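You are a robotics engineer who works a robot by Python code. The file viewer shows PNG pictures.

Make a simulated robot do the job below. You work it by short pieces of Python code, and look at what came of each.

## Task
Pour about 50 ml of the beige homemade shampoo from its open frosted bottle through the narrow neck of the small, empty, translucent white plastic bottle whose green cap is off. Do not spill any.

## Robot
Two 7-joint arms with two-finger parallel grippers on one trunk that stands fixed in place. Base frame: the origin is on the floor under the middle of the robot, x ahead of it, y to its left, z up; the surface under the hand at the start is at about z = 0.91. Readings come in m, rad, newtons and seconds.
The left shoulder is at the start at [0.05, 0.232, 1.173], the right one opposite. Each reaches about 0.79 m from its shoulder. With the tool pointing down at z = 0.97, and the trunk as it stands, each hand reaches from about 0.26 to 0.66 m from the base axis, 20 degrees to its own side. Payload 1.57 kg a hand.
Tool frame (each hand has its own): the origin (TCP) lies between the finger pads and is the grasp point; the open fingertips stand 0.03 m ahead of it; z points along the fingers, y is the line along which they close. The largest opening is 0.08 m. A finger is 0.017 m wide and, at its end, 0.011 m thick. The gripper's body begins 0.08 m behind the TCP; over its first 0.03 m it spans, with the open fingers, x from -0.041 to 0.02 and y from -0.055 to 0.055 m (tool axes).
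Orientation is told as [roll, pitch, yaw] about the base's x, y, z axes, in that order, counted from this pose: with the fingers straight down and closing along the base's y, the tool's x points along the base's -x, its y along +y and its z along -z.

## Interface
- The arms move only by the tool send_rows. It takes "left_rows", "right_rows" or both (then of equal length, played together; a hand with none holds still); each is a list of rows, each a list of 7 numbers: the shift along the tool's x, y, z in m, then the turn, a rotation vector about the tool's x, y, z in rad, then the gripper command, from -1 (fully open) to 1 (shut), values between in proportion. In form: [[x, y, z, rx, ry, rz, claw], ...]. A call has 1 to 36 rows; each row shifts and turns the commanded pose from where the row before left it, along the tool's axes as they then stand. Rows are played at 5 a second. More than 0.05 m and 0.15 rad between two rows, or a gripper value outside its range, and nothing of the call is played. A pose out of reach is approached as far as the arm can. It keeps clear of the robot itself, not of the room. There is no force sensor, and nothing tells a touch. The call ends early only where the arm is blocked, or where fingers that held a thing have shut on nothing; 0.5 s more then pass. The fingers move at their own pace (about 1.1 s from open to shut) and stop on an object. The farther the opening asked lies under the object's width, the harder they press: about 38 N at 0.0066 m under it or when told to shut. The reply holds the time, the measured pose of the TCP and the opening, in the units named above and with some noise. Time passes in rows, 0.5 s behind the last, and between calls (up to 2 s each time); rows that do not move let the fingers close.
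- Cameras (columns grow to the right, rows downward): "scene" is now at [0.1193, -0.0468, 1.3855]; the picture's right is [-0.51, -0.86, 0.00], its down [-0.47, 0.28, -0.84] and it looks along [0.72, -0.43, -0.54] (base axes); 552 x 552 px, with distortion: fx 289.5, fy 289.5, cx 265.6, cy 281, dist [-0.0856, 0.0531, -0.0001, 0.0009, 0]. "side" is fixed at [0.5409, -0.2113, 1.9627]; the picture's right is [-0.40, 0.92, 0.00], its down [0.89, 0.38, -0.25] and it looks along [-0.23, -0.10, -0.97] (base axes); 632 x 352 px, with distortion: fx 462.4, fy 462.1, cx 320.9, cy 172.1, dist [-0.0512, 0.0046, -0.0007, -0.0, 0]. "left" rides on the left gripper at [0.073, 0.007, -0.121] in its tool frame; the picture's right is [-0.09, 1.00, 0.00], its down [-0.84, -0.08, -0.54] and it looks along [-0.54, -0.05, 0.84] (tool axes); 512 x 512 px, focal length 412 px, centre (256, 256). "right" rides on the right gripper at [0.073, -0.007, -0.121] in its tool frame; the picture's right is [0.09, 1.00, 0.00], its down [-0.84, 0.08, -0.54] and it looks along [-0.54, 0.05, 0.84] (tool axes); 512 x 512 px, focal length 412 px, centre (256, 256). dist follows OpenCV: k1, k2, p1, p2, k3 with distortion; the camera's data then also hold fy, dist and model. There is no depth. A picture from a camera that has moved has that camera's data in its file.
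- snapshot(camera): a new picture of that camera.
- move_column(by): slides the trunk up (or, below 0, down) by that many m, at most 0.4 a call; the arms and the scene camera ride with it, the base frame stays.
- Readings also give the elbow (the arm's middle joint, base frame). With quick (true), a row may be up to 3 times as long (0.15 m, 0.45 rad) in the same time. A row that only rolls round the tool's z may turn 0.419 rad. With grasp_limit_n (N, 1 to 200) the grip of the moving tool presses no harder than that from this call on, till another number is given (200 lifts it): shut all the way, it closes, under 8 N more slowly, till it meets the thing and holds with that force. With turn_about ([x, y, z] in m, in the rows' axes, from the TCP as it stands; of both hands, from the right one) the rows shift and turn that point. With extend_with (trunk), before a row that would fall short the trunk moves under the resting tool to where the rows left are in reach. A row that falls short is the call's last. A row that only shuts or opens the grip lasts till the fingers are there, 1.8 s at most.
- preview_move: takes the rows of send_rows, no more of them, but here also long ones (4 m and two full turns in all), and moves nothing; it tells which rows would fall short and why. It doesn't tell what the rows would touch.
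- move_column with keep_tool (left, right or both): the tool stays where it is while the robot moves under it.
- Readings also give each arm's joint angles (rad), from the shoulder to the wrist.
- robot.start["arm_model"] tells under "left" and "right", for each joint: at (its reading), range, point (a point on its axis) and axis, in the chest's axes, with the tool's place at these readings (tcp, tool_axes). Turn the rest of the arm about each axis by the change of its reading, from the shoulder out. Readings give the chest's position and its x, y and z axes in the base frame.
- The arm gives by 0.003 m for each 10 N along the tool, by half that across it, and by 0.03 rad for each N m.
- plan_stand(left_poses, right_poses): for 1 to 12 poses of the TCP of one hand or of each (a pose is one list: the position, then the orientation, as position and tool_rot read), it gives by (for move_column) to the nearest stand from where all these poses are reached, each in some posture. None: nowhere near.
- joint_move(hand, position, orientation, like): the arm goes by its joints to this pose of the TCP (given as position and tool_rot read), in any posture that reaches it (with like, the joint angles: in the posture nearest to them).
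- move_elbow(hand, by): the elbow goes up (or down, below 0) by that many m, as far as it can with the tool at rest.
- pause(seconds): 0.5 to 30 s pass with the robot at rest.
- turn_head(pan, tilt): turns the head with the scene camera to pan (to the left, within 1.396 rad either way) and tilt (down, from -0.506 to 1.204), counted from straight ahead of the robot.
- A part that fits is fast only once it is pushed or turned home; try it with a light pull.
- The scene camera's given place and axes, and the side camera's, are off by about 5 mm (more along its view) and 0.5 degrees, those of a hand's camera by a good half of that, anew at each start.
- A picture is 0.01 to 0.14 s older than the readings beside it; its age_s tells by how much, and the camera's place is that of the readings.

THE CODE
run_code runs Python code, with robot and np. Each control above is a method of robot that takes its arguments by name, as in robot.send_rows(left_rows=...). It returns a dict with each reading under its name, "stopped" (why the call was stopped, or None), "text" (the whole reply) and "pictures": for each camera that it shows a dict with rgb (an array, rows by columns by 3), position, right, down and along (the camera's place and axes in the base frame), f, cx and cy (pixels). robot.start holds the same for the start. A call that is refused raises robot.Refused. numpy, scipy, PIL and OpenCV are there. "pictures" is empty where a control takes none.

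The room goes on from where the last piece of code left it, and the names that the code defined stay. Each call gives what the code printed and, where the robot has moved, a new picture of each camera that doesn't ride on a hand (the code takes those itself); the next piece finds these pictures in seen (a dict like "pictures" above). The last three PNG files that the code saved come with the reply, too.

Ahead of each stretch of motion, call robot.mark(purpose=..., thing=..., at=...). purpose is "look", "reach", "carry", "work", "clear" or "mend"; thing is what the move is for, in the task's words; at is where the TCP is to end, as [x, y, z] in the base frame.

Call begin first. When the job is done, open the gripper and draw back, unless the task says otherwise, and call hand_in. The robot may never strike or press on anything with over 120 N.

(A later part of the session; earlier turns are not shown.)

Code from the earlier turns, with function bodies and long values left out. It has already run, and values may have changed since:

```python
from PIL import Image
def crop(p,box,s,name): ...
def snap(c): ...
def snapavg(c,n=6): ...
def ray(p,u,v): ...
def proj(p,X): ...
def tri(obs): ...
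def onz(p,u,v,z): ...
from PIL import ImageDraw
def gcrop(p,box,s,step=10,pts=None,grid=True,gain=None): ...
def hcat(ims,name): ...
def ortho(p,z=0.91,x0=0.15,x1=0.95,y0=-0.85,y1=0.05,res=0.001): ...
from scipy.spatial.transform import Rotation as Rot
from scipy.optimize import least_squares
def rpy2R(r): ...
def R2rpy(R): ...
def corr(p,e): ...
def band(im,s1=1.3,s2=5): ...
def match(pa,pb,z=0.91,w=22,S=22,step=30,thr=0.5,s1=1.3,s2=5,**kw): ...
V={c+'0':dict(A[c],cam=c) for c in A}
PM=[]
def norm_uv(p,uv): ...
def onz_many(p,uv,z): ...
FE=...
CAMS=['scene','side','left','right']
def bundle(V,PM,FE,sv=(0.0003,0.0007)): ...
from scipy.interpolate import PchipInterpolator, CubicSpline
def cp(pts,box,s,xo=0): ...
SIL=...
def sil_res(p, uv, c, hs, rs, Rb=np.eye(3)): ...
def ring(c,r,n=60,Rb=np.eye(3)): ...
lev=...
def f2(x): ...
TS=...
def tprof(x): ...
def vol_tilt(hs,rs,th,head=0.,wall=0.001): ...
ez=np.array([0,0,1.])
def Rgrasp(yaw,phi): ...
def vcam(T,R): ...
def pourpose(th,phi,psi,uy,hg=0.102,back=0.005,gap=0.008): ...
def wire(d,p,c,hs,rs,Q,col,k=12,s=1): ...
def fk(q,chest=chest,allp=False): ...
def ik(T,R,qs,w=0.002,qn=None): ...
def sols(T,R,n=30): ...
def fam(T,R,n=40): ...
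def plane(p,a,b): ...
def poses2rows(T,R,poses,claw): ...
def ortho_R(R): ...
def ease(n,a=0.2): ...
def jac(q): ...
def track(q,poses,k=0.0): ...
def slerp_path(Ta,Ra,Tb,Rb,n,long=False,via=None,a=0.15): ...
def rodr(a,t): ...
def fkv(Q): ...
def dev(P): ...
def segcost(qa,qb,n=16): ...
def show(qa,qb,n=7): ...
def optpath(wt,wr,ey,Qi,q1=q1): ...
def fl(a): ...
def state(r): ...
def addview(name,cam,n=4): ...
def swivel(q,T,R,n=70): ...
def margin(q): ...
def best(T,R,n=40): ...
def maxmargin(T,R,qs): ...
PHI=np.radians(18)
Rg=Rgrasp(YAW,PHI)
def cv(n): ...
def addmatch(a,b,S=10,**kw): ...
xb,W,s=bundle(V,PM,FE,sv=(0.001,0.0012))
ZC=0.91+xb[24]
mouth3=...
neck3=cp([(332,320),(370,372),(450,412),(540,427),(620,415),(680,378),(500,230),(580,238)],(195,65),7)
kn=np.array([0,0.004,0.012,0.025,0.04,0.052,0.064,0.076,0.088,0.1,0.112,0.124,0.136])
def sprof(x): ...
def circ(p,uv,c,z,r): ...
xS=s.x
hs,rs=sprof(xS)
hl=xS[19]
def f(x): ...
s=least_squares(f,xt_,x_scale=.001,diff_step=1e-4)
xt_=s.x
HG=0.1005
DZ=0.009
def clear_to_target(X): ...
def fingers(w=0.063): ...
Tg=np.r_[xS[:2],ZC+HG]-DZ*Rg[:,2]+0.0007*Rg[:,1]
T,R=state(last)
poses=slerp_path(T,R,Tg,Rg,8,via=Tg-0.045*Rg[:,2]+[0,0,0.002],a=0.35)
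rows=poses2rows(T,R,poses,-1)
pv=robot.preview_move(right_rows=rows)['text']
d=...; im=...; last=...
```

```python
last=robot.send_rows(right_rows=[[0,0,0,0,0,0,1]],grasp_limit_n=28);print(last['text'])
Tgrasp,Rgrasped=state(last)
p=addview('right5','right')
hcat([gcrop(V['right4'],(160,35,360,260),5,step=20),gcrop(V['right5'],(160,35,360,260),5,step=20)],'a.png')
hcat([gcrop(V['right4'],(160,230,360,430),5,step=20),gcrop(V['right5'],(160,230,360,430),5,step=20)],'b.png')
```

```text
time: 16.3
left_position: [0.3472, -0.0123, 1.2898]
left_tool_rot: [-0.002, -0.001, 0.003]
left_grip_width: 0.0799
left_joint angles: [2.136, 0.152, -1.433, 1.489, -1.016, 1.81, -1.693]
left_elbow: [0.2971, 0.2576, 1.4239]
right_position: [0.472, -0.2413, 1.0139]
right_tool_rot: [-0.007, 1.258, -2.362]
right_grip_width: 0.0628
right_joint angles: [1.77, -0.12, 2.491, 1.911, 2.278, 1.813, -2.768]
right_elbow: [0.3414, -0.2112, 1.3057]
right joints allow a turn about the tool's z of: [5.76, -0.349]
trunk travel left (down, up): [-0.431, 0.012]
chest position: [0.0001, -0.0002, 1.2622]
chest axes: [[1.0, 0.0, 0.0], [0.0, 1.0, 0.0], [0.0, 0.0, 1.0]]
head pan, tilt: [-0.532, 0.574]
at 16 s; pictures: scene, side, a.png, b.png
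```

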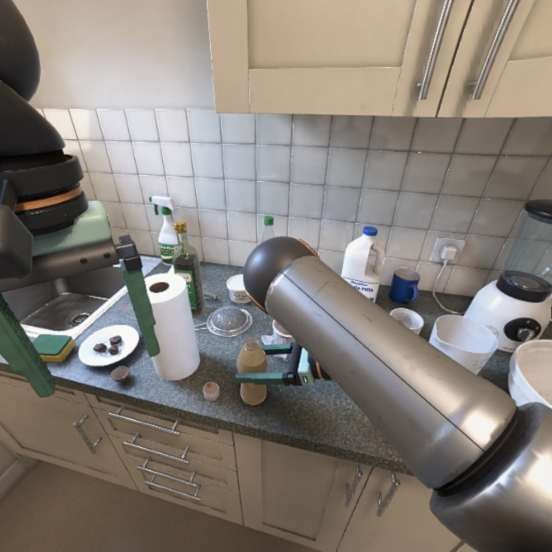

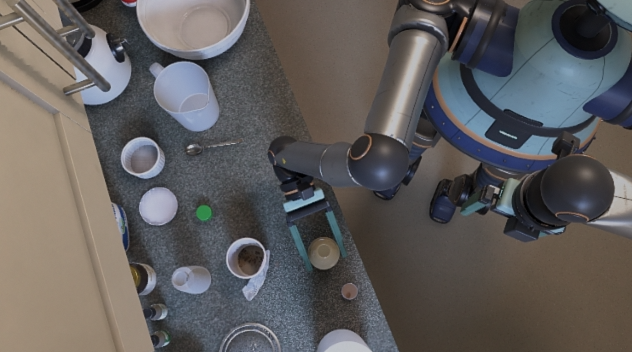

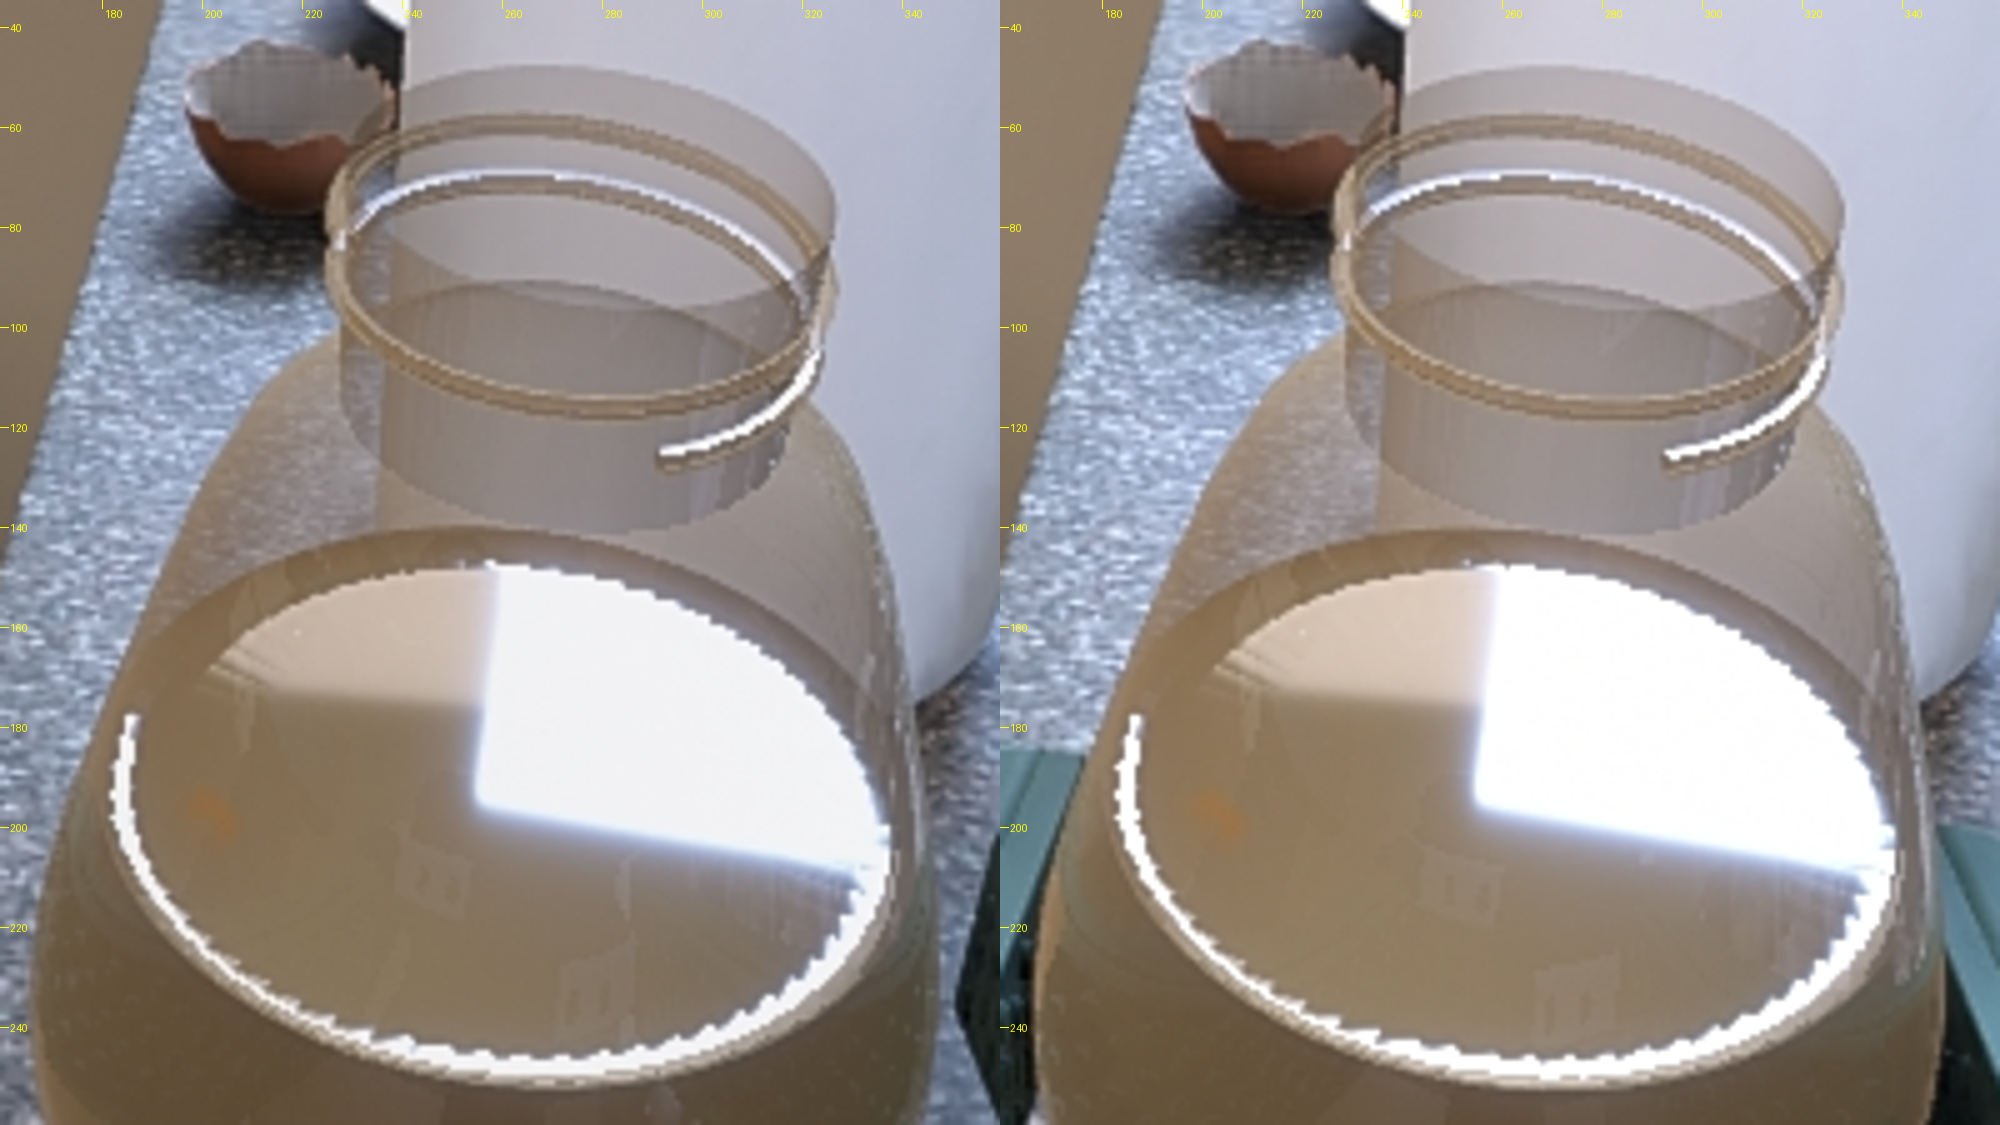

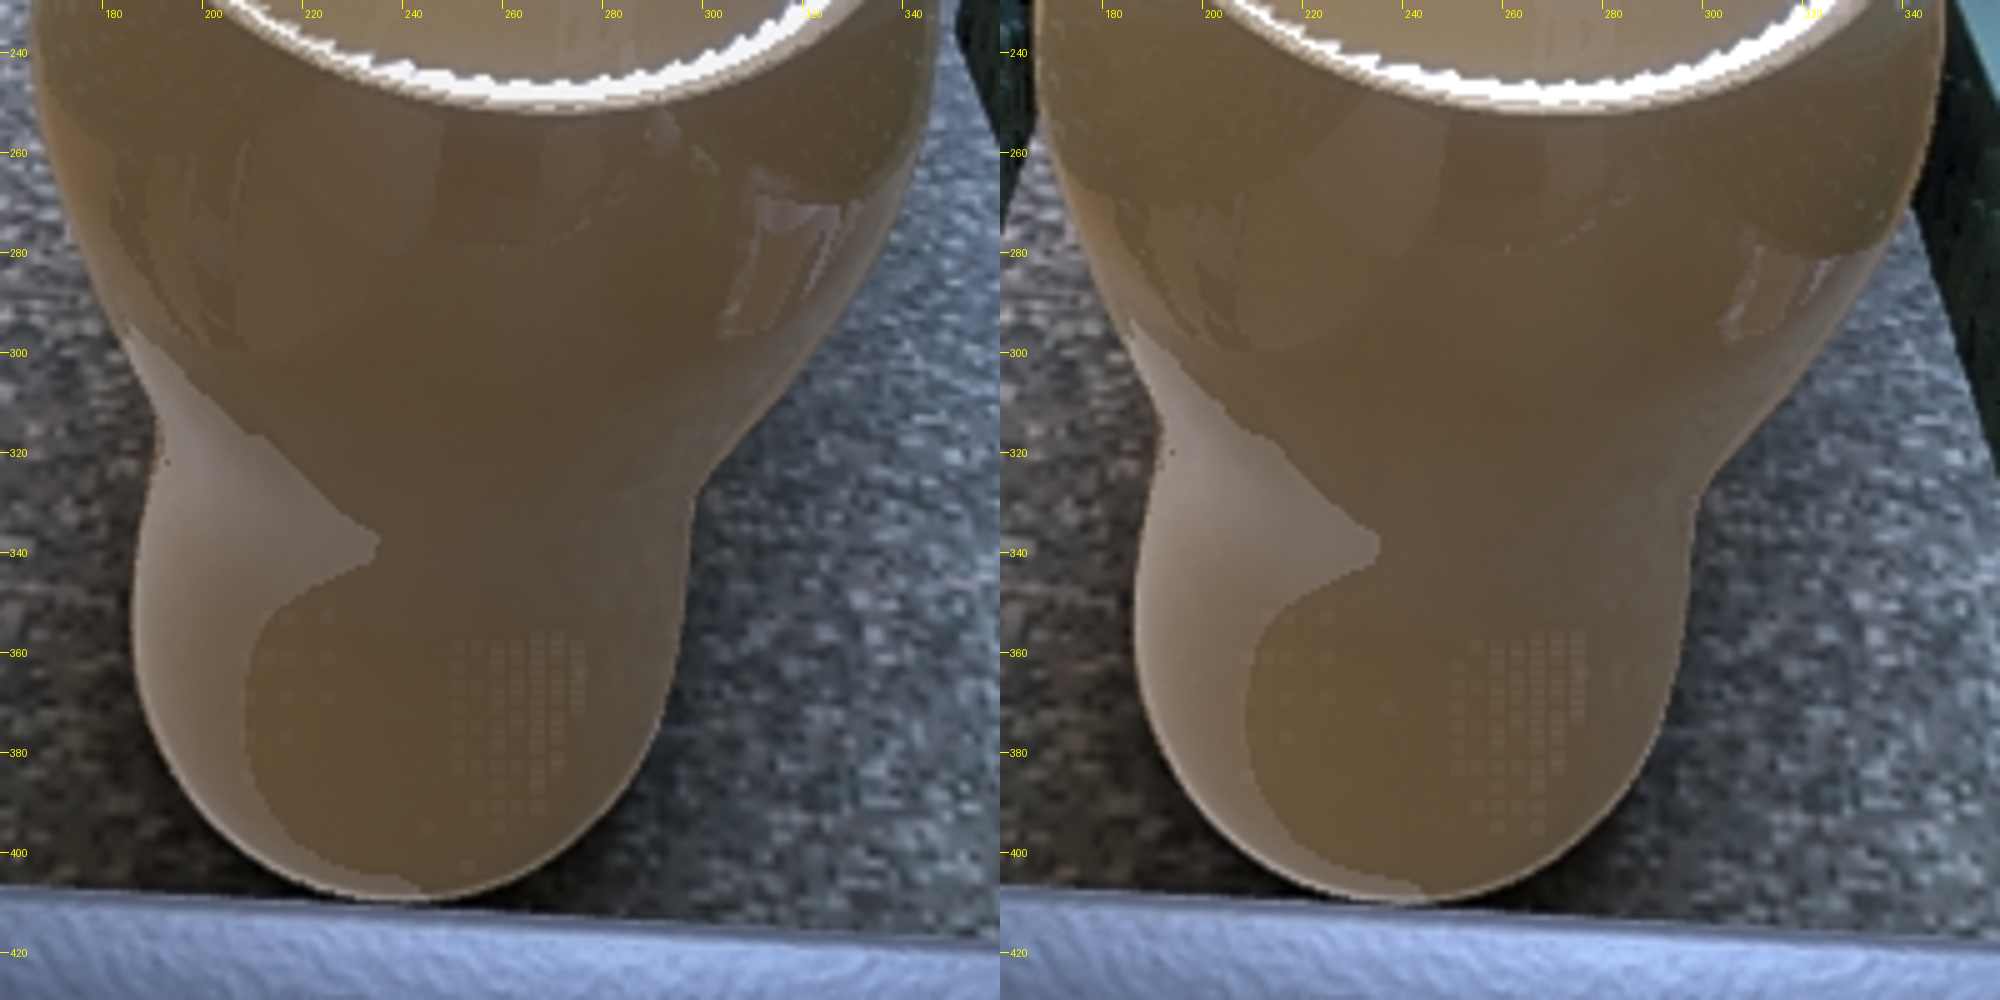

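```python
for a,b in [('right0','right4'),('side0','right4'),('right3','right4'),('right4','right5')]: addmatch(a,b)
xb,W,s=bundle(V,PM,FE,sv=(0.001,0.0012));ZC=0.91+xb[24]
print(xb[:24].reshape(4,6)*1000,xb[24],np.std(s.fun));print(xb[25:].reshape(-1,6)[-4:]*1000)
SIL['right5']=np.r_[cp([(1410,98),(1470,74),(1560,65),(1660,76),(1750,108),(1815,155),(1845,210),(1335,342),(1280,380),(1235,432),(1185,525),(1140,635),(1090,750),(1055,860),(1037,980),(1033,1070),(1820,415),(1855,455),(1885,540),(1908,640),(1925,750),(1941,870),(1946,1000)],(160,35),5,1000),
 cp([(1045,150),(1085,260),(1135,360),(1155,420),(1150,490),(1134,590),(1138,680),(1175,780),(1250,858),(1340,896),(1400,902),(1490,885),(1580,835),(1650,750),(1682,650),(1692,540),(1698,497),(1760,420),(1840,325),(1905,220),(1936,120)],(160,230),5,1000)]
mouth5=cp([(1410,98),(1470,74),(1560,65),(1660,76),(1750,108),(1815,155),(1845,210),(1420,251),(1480,281),(1640,309),(1740,298),(1800,272)],(160,35),5,1000)
neck5=cp([(1345,400),(1380,461),(1470,513),(1600,535),(1700,519),(1770,478),(1550,281),(1470,291)],(160,35),5,1000)
lev['right5']=cp([(1115,780),(1135,715),(1215,640),(1350,580),(1520,563),(1680,600),(1810,690),(1880,790),(1895,880),(1850,985),(1730,1062),(1570,1089),(1400,1060),(1250,985),(1150,890)],(160,35),5,1000)
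def f(x):
    hs,rs=sprof(x);Wl=dict(W)
    for n,k in (('right5',21),('right3',24)): Wl[n]=dict(W[n],position=W[n]['position']+x[k:k+3])
    sg=lambda n:{'right3':0.0002,'right5':0.00012}.get(n,0.0007)
    return np.concatenate([sil_res(Wl[n],uv,np.r_[x[:2],ZC],hs,rs)/sg(n) for n,uv in SIL.items()]+[np.diff(x[4:16],3)/0.003,[(x[4]-x[3]-0.002)/0.002],x[21:27]/0.001]
      +[circ(Wl[n],uv,x[:2],ZC+x[k],x[16])/(1.5*sg(n)) for n,uv,k in (('right3',mouth3,2),('right3',neck3,17),('right5',mouth5,2),('right5',neck5,17))]
      +[circ(Wl[n],uv,x[:2],ZC+x[19],x[20])/(2.5*sg(n)) for n,uv in lev.items()])
def lsq(f,x0,**k):
    s=least_squares(lambda y:f(x0+(y-1)),np.ones(len(x0)),diff_step=2e-5,x_scale=0.001,**k);s.x=x0+s.x-1;return s
s=lsq(f,np.r_[xS[:21],np.zeros(6)]);xS=s.x;print(xS,np.std(s.fun));hs,rs=sprof(xS);hl=xS[19]
V0=np.trapezoid(np.pi*(rs[hs<hl]-.001)**2,hs[hs<hl])*1e6
print('bulge',hs[rs.argmax()],rs.max(),'r at level',np.interp(hl,hs,rs),'vol',V0)
for t in range(56,82,2): print(t,round(vol_tilt(hs,rs,np.radians(t)),1),end='; ')
def Cm(p): return np.c_[p['right'],p['down'],p['along']]
p5=dict(W['right5'],position=W['right5']['position']+xS[21:24])
# bottle in the camera frame
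Bc=Cm(p5).T@(np.r_[xS[:2],ZC]-p5['position']);BQ=Cm(p5).T.copy();Bc0,BQ0=Bc.copy(),BQ.copy()
camp=Rgrasped.T@(p5['position']-Tgrasp);camR=Rgrasped.T@Cm(p5);print('\n',camp,camR)
def tool_bottle(): return camp+camR@Bc,camR@BQ[:,2]
b0,bax=tool_bottle();print('base',b0,'axis',bax,'bulge',b0+bax*.1)
def ft(x):
    h_,r_=tprof(x)
    return np.concatenate([sil_res(W[n],uv,np.r_[x[:2],ZC],h_,r_)/(0.0003 if n=='right2' else 0.0007) for n,uv in TS.items()]+[[(x[7]-.02)/.004,(x[8]-.012)/.002,(x[4]-x[3]-0.002)/0.002]])
xt_=lsq(ft,xt_).x;print(xt_)
UY=np.radians(57);PSI=np.radians(36);U=np.array([np.cos(UY),np.sin(UY),0]);NAX=np.cross(ez,U)
def ppose(th,back,gap,side=0.):
    b0,bax=tool_bottle()
    e1=ez-bax*bax[2];e1/=np.linalg.norm(e1);Ft=np.c_[e1,np.cross(bax,e1),bax]
    Q=Rot.from_rotvec(NAX*np.radians(th)).as_matrix()
    Rp=Q@Rot.from_rotvec(ez*(UY-np.pi/2+PSI)).as_matrix()@Ft.T
    lip=np.r_[xt_[:2],ZC+xt_[2]+gap]-back*U+side*NAX;base=lip-Q@(xS[2]*ez+xS[16]*U)
    return base-Rp@b0,Rp
def bpts(Tp,Rp):
    b0,bax=tool_bottle();Q=Rp@camR@BQ
    return np.vstack([ring(Tp+Rp@(b0+bax*h),r+(0.0008 if xS[17]+.003<h<xS[2]-.002 else 0),48,Q) for h,r in zip(hs[::-3],rs[::-3])])
def cyl(X,c,r,top): return np.hypot(np.maximum(0,np.linalg.norm(X[:,:2]-c,axis=1)-r),np.maximum(0,X[:,2]-top)).min()
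def report(Tp,Rp):
    B=bpts(Tp,Rp);F=Tp+fingers()@Rp.T;X=np.vstack([B,F]);b0,bax=tool_bottle()
    return f"tilt {np.degrees(np.arccos(min(1,(Rp@bax)[2]))):.1f} T {Tp.round(3)} target {clear_to_target(B):.4f} fing {clear_to_target(F):.4f} cup {cyl(X,[.548,-.379],.045,1.0):.3f} wrap {cyl(X,[.55,-.345],.035,.99):.3f} jar {cyl(X,[.686,-.586],.035,1.01):.3f} low {X[:,2].min()-ZC:.3f} milk {((1.265-X[:,0]+X[:,1])/1.414).min():.3f}"
for a in [(40,.025,.025),(45,.022,.025),(50,.018,.024)]:
    Tp,Rp=ppose(*a);print(a,report(Tp,Rp),proj(vcam(Tp,Rp),[np.r_[xt_[:2],ZC+xt_[2]]+k*0.0145*U for k in(-1,1)]).round().tolist())
```

```text
right0 right4 5 4 [-0.98   -1.3286  0.    ]
side0 right4 4 4 [0.1854 0.5315 0.    ]
right3 right4 25 13 [-4.2277 -2.6914  0.    ]
right4 right5 35 35 [0.027  0.0237 0.    ]
[[ 4.768  -0.2149  0.345   0.6055  9.6857  1.664 ]
 [ 0.935   1.3115  6.2334 -5.0143 -3.5153 -0.8651]
 [ 1.2677 -0.273   4.2499 -0.9997  1.8942 -2.6326]
 [-1.0365 -0.2853 -2.953   4.3073  5.4287  1.5568]] 0.0003942724731072945 0.6026588892702556
[[ 0.7822 -0.2847  0.5299 -0.138   2.5929 -0.0049]
 [-0.5574  1.5839 -0.126  -1.2243 -0.0132 -0.6183]
 [ 0.3375 -0.0432 -0.296   1.072  -0.7061 -0.1862]
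 [ 0.048  -0.1885 -1.0071  0.3501 -0.7569  0.1022]]
[ 0.4756 -0.236   0.1635  0.0264  0.0285  0.0289  0.0276  0.0258  0.025   0.0258  0.0279  0.0302  0.0322  0.0307  0.027   0.0225  0.0121  0.1514  0.0175
  0.1232  0.0247  0.0006  0.0009 -0.0011  0.001   0.0016 -0.0013] 1.2008966967596981
bulge 0.09991413483009036 0.032204567898560986 r at level 0.02724255813683174 vol 286.29871119184514
56 307.7; 58 304.0; 60 299.7; 62 294.9; 64 289.4; 66 283.2; 68 276.3; 70 268.5; 72 259.6; 74 249.1; 76 235.1; 78 216.0; 80 194.1; 
 [ 0.0746 -0.0091 -0.1229] [[ 0.0933 -0.8392 -0.5358]
 [ 0.9956  0.0757  0.0547]
 [-0.0053 -0.5386  0.8425]]
base [-0.0965 -0.001   0.0379] axis [ 0.9515 -0.0022 -0.3077] bulge [-0.0014 -0.0012  0.0071]
[ 0.6341 -0.4713  0.1334  0.0277  0.0307  0.0231  0.0145  0.0176  0.0121]
(40, 0.025, 0.025) tilt 40.0 T [ 0.589 -0.533  1.034] target 0.0160 fing 0.0109 cup 0.067 wrap 0.111 jar 0.041 low 0.024 milk 0.049 [[176.0, 67.0], [114.0, -27.0]]
(45, 0.022, 0.025) tilt 45.0 T [ 0.589 -0.533  1.038] target 0.0166 fing 0.0139 cup 0.068 wrap 0.111 jar 0.043 low 0.033 milk 0.050 [[178.0, 68.0], [120.0, -32.0]]
(50, 0.018, 0.024) tilt 50.0 T [ 0.59  -0.532  1.042] target 0.0151 fing 0.0158 cup 0.068 wrap 0.111 jar 0.044 low 0.041 milk 0.050 [[184.0, 72.0], [130.0, -33.0]]
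at 16 s; pictures: none, as the robot has not moved
```

```python
from math import comb
def bez(C,s): n=len(C)-1;return sum(comb(n,i)*s**i*(1-s)**(n-i)*np.array(c) for i,c in enumerate(C))
def sm(s,a,b): x=np.clip((s-a)/(b-a),0,1);return x*x*(3-2*x)
def arcparam(C,S):
    t=np.linspace(0,1,400);P=np.array([bez(C,a) for a in t]);l=np.r_[0,np.cumsum(np.linalg.norm(np.diff(P,axis=0),axis=1))];return np.interp(S,l/l[-1],t)
T,R=state(last);Te,Re=ppose(45,.022,.025)
Rup=Rot.from_rotvec(-NAX*np.radians(45)).as_matrix()@Re;rv=Rot.from_matrix(Rup@R.T).as_rotvec();print(np.degrees(rv))
C=[T,T+[0,0,0.07],[0.41,-0.40,1.08],[0.48,-0.545,1.06],Te]
n=28;tt=np.arange(1,n+1)/n;S=arcparam(C,ease(n,0.35))
poses=[(bez(C,s),Rot.from_rotvec(NAX*np.radians(45)*sm(t,0.35,1)).as_matrix()@Rot.from_rotvec(rv*sm(t,0.2,0.95)).as_matrix()@R) for s,t in zip(S,tt)]
for t,r in poses[1::2]: print(report(t,r))
rows=poses2rows(T,R,poses,1)
print(robot.preview_move(right_rows=poses2rows(T,R,poses+[ppose(a,.007,.009) for a in (55,62,70,78,82)],1))['text'])
```

```text
[  0.       0.     -42.0889]
tilt 0.0 T [ 0.472 -0.242  1.018] target 0.2242 fing 0.2057 cup 0.062 wrap 0.051 jar 0.313 low 0.005 milk 0.342
tilt 0.0 T [ 0.471 -0.245  1.031] target 0.2224 fing 0.2047 cup 0.064 wrap 0.055 jar 0.313 low 0.018 milk 0.341
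tilt 0.0 T [ 0.466 -0.26   1.046] target 0.2141 fing 0.1983 cup 0.064 wrap 0.057 jar 0.307 low 0.034 milk 0.333
tilt 0.0 T [ 0.46  -0.288  1.059] target 0.1975 fing 0.1842 cup 0.054 wrap 0.043 jar 0.293 low 0.046 milk 0.318
tilt 0.0 T [ 0.456 -0.326  1.067] target 0.1740 fing 0.1628 cup 0.032 wrap 0.030 jar 0.270 low 0.054 milk 0.295
tilt 1.8 T [ 0.455 -0.369  1.069] target 0.1485 fing 0.1358 cup 0.017 wrap 0.030 jar 0.239 low 0.055 milk 0.264
tilt 6.1 T [ 0.461 -0.412  1.069] target 0.1262 fing 0.1142 cup 0.021 wrap 0.050 jar 0.204 low 0.053 milk 0.228
tilt 12.1 T [ 0.474 -0.453  1.065] target 0.1061 fing 0.0989 cup 0.041 wrap 0.078 jar 0.170 low 0.048 milk 0.188
tilt 19.2 T [ 0.495 -0.49   1.059] target 0.0834 fing 0.0893 cup 0.047 wrap 0.087 jar 0.136 low 0.041 milk 0.146
tilt 26.6 T [ 0.523 -0.517  1.052] target 0.0622 fing 0.0674 cup 0.057 wrap 0.101 jar 0.103 low 0.036 milk 0.106
tilt 33.6 T [ 0.55  -0.53   1.046] target 0.0436 fing 0.0420 cup 0.069 wrap 0.113 jar 0.077 low 0.033 milk 0.078
tilt 39.4 T [ 0.572 -0.533  1.042] target 0.0291 fing 0.0246 cup 0.070 wrap 0.114 jar 0.058 low 0.032 milk 0.061
tilt 43.5 T [ 0.585 -0.533  1.039] target 0.0197 fing 0.0162 cup 0.069 wrap 0.112 jar 0.046 low 0.032 milk 0.052
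tilt 45.0 T [ 0.589 -0.533  1.038] target 0.0166 fing 0.0139 cup 0.068 wrap 0.111 jar 0.043 low 0.033 milk 0.050
every row is in reach
at 16 s; pictures: scene, side
```

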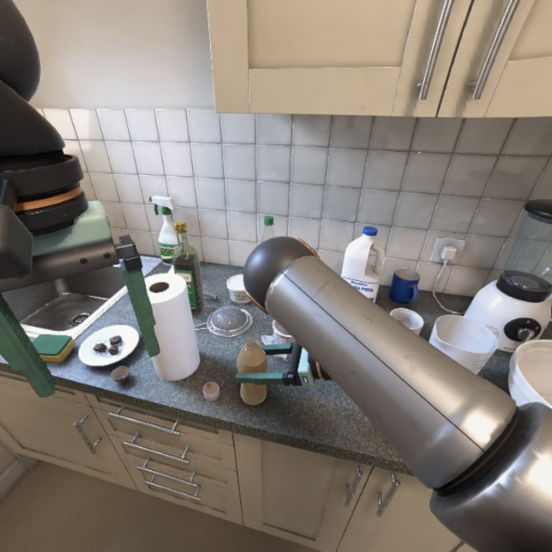

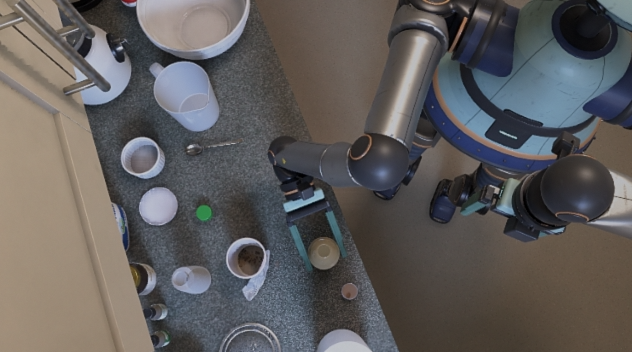

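```python
Te,Re=ppose(45,.025,.025)
C=[T,T+[0,0,0.07],[0.38,-0.40,1.09],[0.475,-0.545,1.065],Te]
S=arcparam(C,ease(n,0.35))
poses=[(bez(C,s),Rot.from_rotvec(NAX*np.radians(45)*sm(t,0.38,1)).as_matrix()@Rot.from_rotvec(rv*sm(t,0.25,0.95)).as_matrix()@R) for s,t in zip(S,tt)]
for t,r in poses[9:20:2]: print(report(t,r))
rows=poses2rows(T,R,poses,1)
pv=robot.preview_move(right_rows=poses2rows(T,R,poses+[ppose(a,.007,.009) for a in (55,62,70,78,82)],1))['text'];print(pv)
if pv.startswith('every row'):
    robot.mark(purpose='carry',thing='open frosted bottle of shampoo, to the neck of the small white bottle',at=fl(Te))
    last=robot.send_rows(right_rows=rows);print(last['text'])
    T,R=state(last);print(T-Te,np.degrees(Rot.from_matrix(R@Re.T).as_rotvec()))
    p=addview('right6','right')
    im=Image.fromarray(p['rgb']).resize((1024,1024),Image.BICUBIC);im.save('a.png');d=ImageDraw.Draw(im);pc=cv('right6')
    wire(d,pc,pc['position']+Cm(pc)@Bc,[0.004,0.1,xS[2]],[xS[4],xS[12],xS[16]],Cm(pc)@BQ,'red',k=1,s=2)
    wire(d,pc,np.r_[xt_[:2],ZC],[0.006,xt_[2]-xt_[7],xt_[2]],xt_[4:7],np.eye(3),'lime',k=1,s=2);im.save('b.png')
```

```text
tilt 0.0 T [ 0.446 -0.327  1.07 ] target 0.1817 fing 0.1708 cup 0.040 wrap 0.039 jar 0.276 low 0.057 milk 0.301
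tilt 0.8 T [ 0.443 -0.371  1.074] target 0.1585 fing 0.1462 cup 0.028 wrap 0.042 jar 0.247 low 0.061 milk 0.272
tilt 4.4 T [ 0.449 -0.415  1.074] target 0.1366 fing 0.1253 cup 0.031 wrap 0.059 jar 0.213 low 0.058 milk 0.235
tilt 10.2 T [ 0.464 -0.457  1.07 ] target 0.1166 fing 0.1091 cup 0.049 wrap 0.087 jar 0.177 low 0.053 milk 0.193
tilt 17.4 T [ 0.488 -0.494  1.063] target 0.0914 fing 0.0968 cup 0.056 wrap 0.095 jar 0.141 low 0.045 milk 0.148
tilt 25.1 T [ 0.519 -0.519  1.055] target 0.0673 fing 0.0726 cup 0.061 wrap 0.104 jar 0.106 low 0.038 milk 0.107
every row is in reach
time: 22.4
left_position: [0.3475, -0.0126, 1.2896]
left_tool_rot: [-0.002, -0.001, 0.003]
left_grip_width: 0.0799
left_joint angles: [2.135, 0.152, -1.433, 1.492, -1.018, 1.808, -1.691]
left_elbow: [0.2971, 0.2576, 1.4239]
right_position: [0.585, -0.5359, 1.0363]
right_tool_rot: [0.747, 0.578, -2.451]
right_grip_width: 0.0628
right_joint angles: [1.677, -0.054, 2.042, 1.438, 2.449, 0.841, -2.41]
right_elbow: [0.3432, -0.2365, 1.2847]
right joints allow a turn about the tool's z of: [5.934, -1.222]
trunk travel left (down, up): [-0.431, 0.012]
chest position: [-0.0002, -0.0007, 1.2624]
chest axes: [[1.0, 0.0, -0.0003], [0.0, 1.0, 0.0003], [0.0003, -0.0003, 1.0]]
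head pan, tilt: [-0.532, 0.574]
[-0.0022 -0.0005 -0.0019] [0.1084 0.0761 0.0385]
at 23 s; pictures: scene, side, a.png, b.png
```

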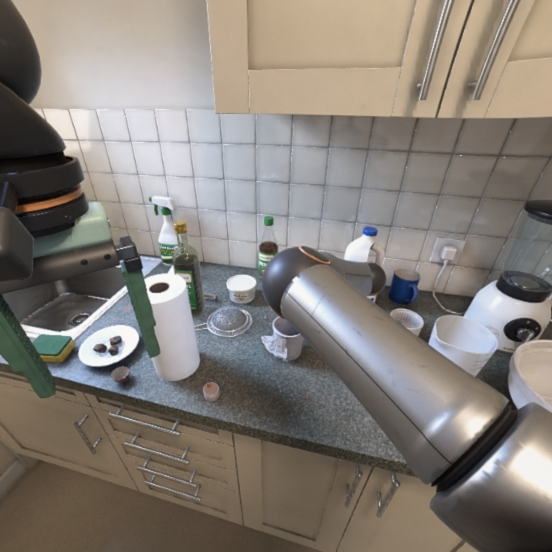

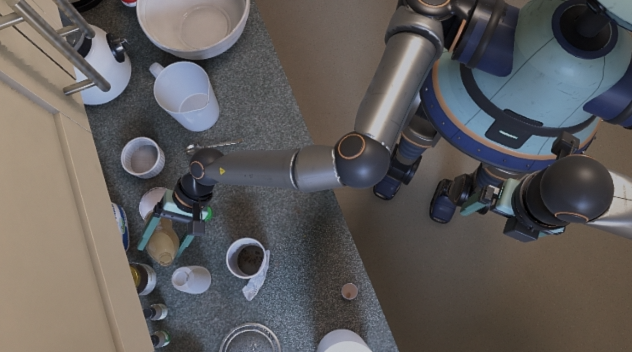

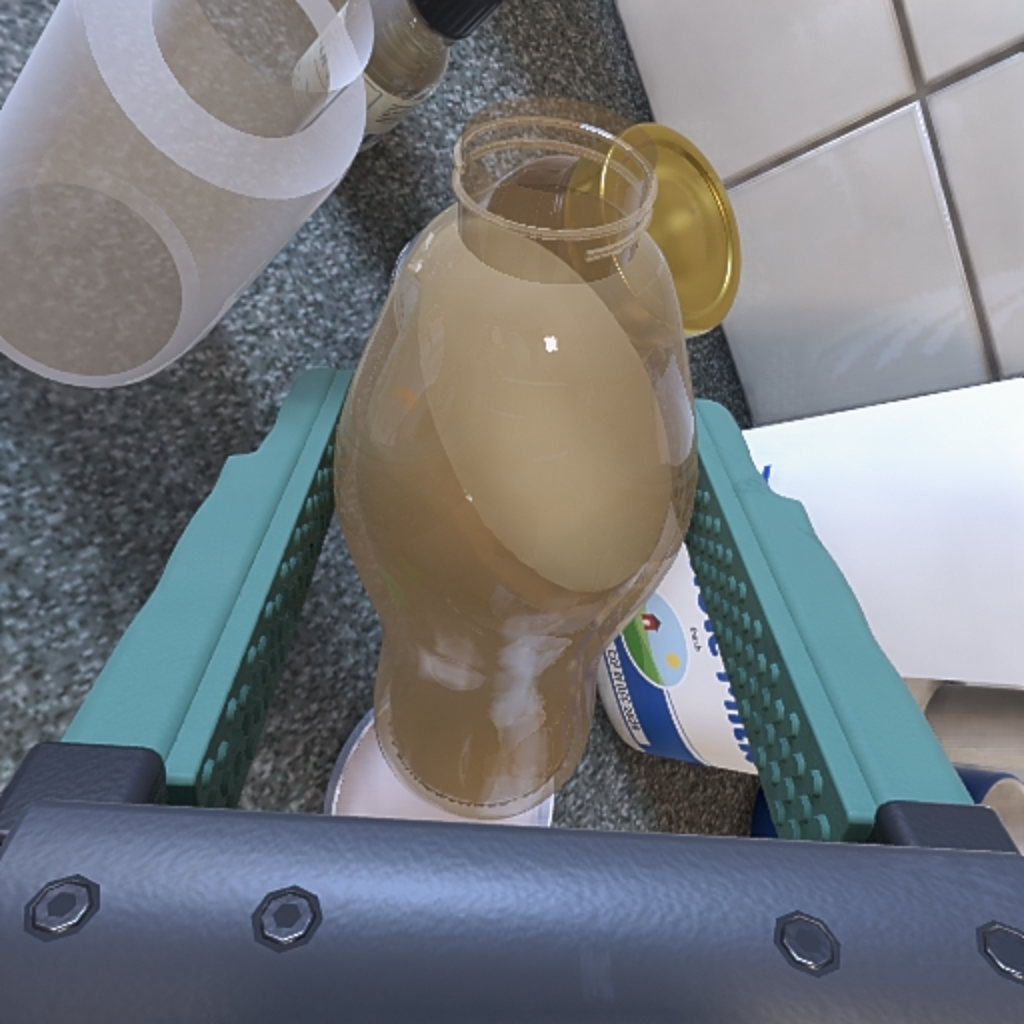

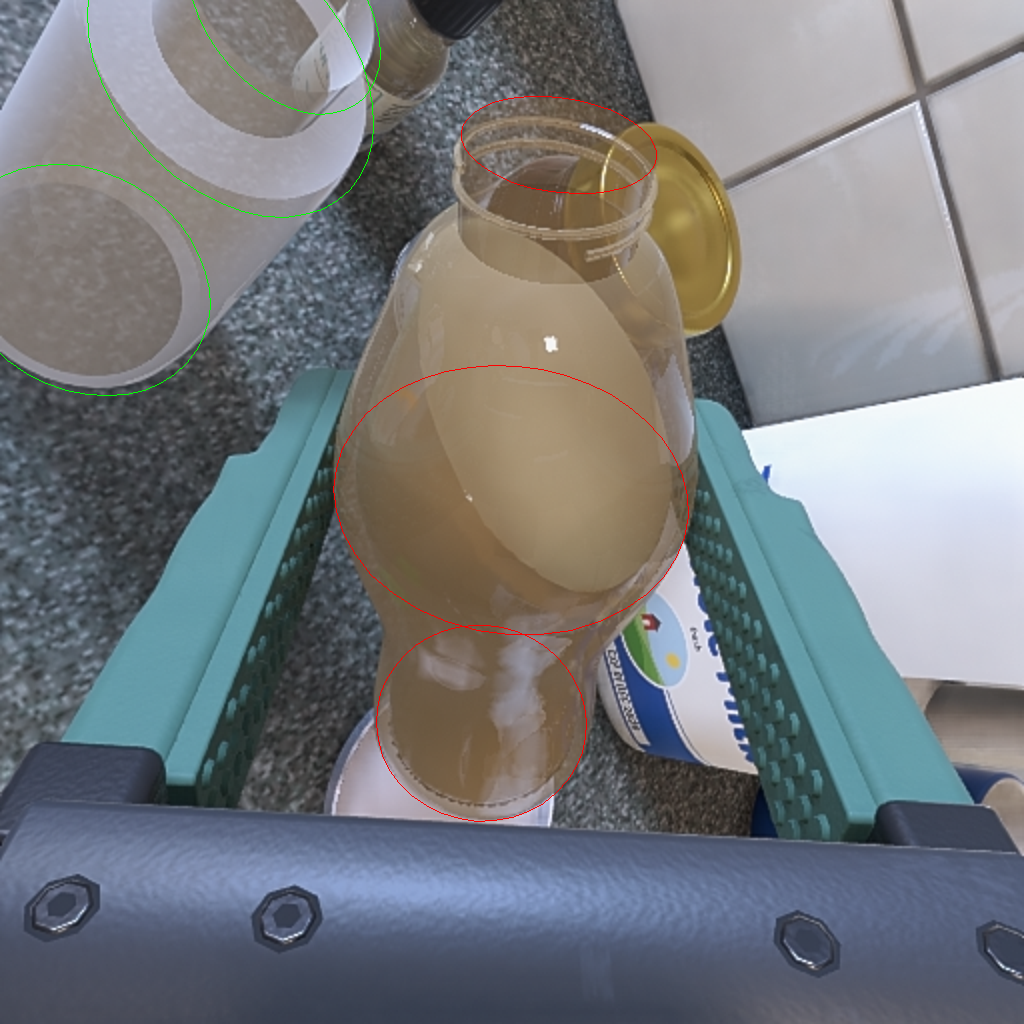

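```python
V['right6']['rgb']=snapavg('right',8)['rgb']
for a,b in [('right2','right6'),('right0','right6'),('side0','right6')]: addmatch(a,b,w=16)
xb,W,s=bundle(V,PM,FE,sv=(0.001,0.0012));ZC=0.91+xb[24]
print(xb[:24].reshape(4,6)*1000,xb[24],np.std(s.fun));print(xb[25:].reshape(-1,6)[-5:]*1000)
gcrop(V['right6'],(0,0,200,200),7,gain=True).save('a.png')
gcrop(V['right6'],(160,35,360,310),5,gain=True).save('b.png')
s6=snapavg('side',8);gcrop(s6,(130,205,230,305),10,gain=True).save('c.png')
```

```text
right2 right6 9 9 [ 1.5642 -0.1946  0.    ]
right0 right6 12 11 [-0.0473  0.8099  0.    ]
side0 right6 3 3 [1.9265 1.8275 0.    ]
[[ 4.2939  0.4458  1.0697  0.6105  9.3907  1.4505]
 [ 1.2539  2.1403  6.842  -5.0592 -3.8178 -1.1784]
 [ 1.6012 -0.4041  5.269  -1.0083  2.0846 -2.9277]
 [-0.9759  0.0296 -1.4954  4.3624  5.2386  1.3191]] -0.0007353646632540675 0.6072992509102182
[[ 0.3268 -0.4503  0.3235 -0.0794  2.3728  0.0606]
 [-0.4475  1.4724 -0.3325 -1.2012 -0.0128 -0.6662]
 [ 0.4168 -0.1615 -0.4588  1.134  -0.6842 -0.2287]
 [ 0.1202 -0.3063 -1.1616  0.4197 -0.7203  0.0659]
 [ 0.1267  0.7522  1.162  -0.1421 -0.4051  0.0992]]
at 23 s; pictures: a.png, b.png, c.png
```

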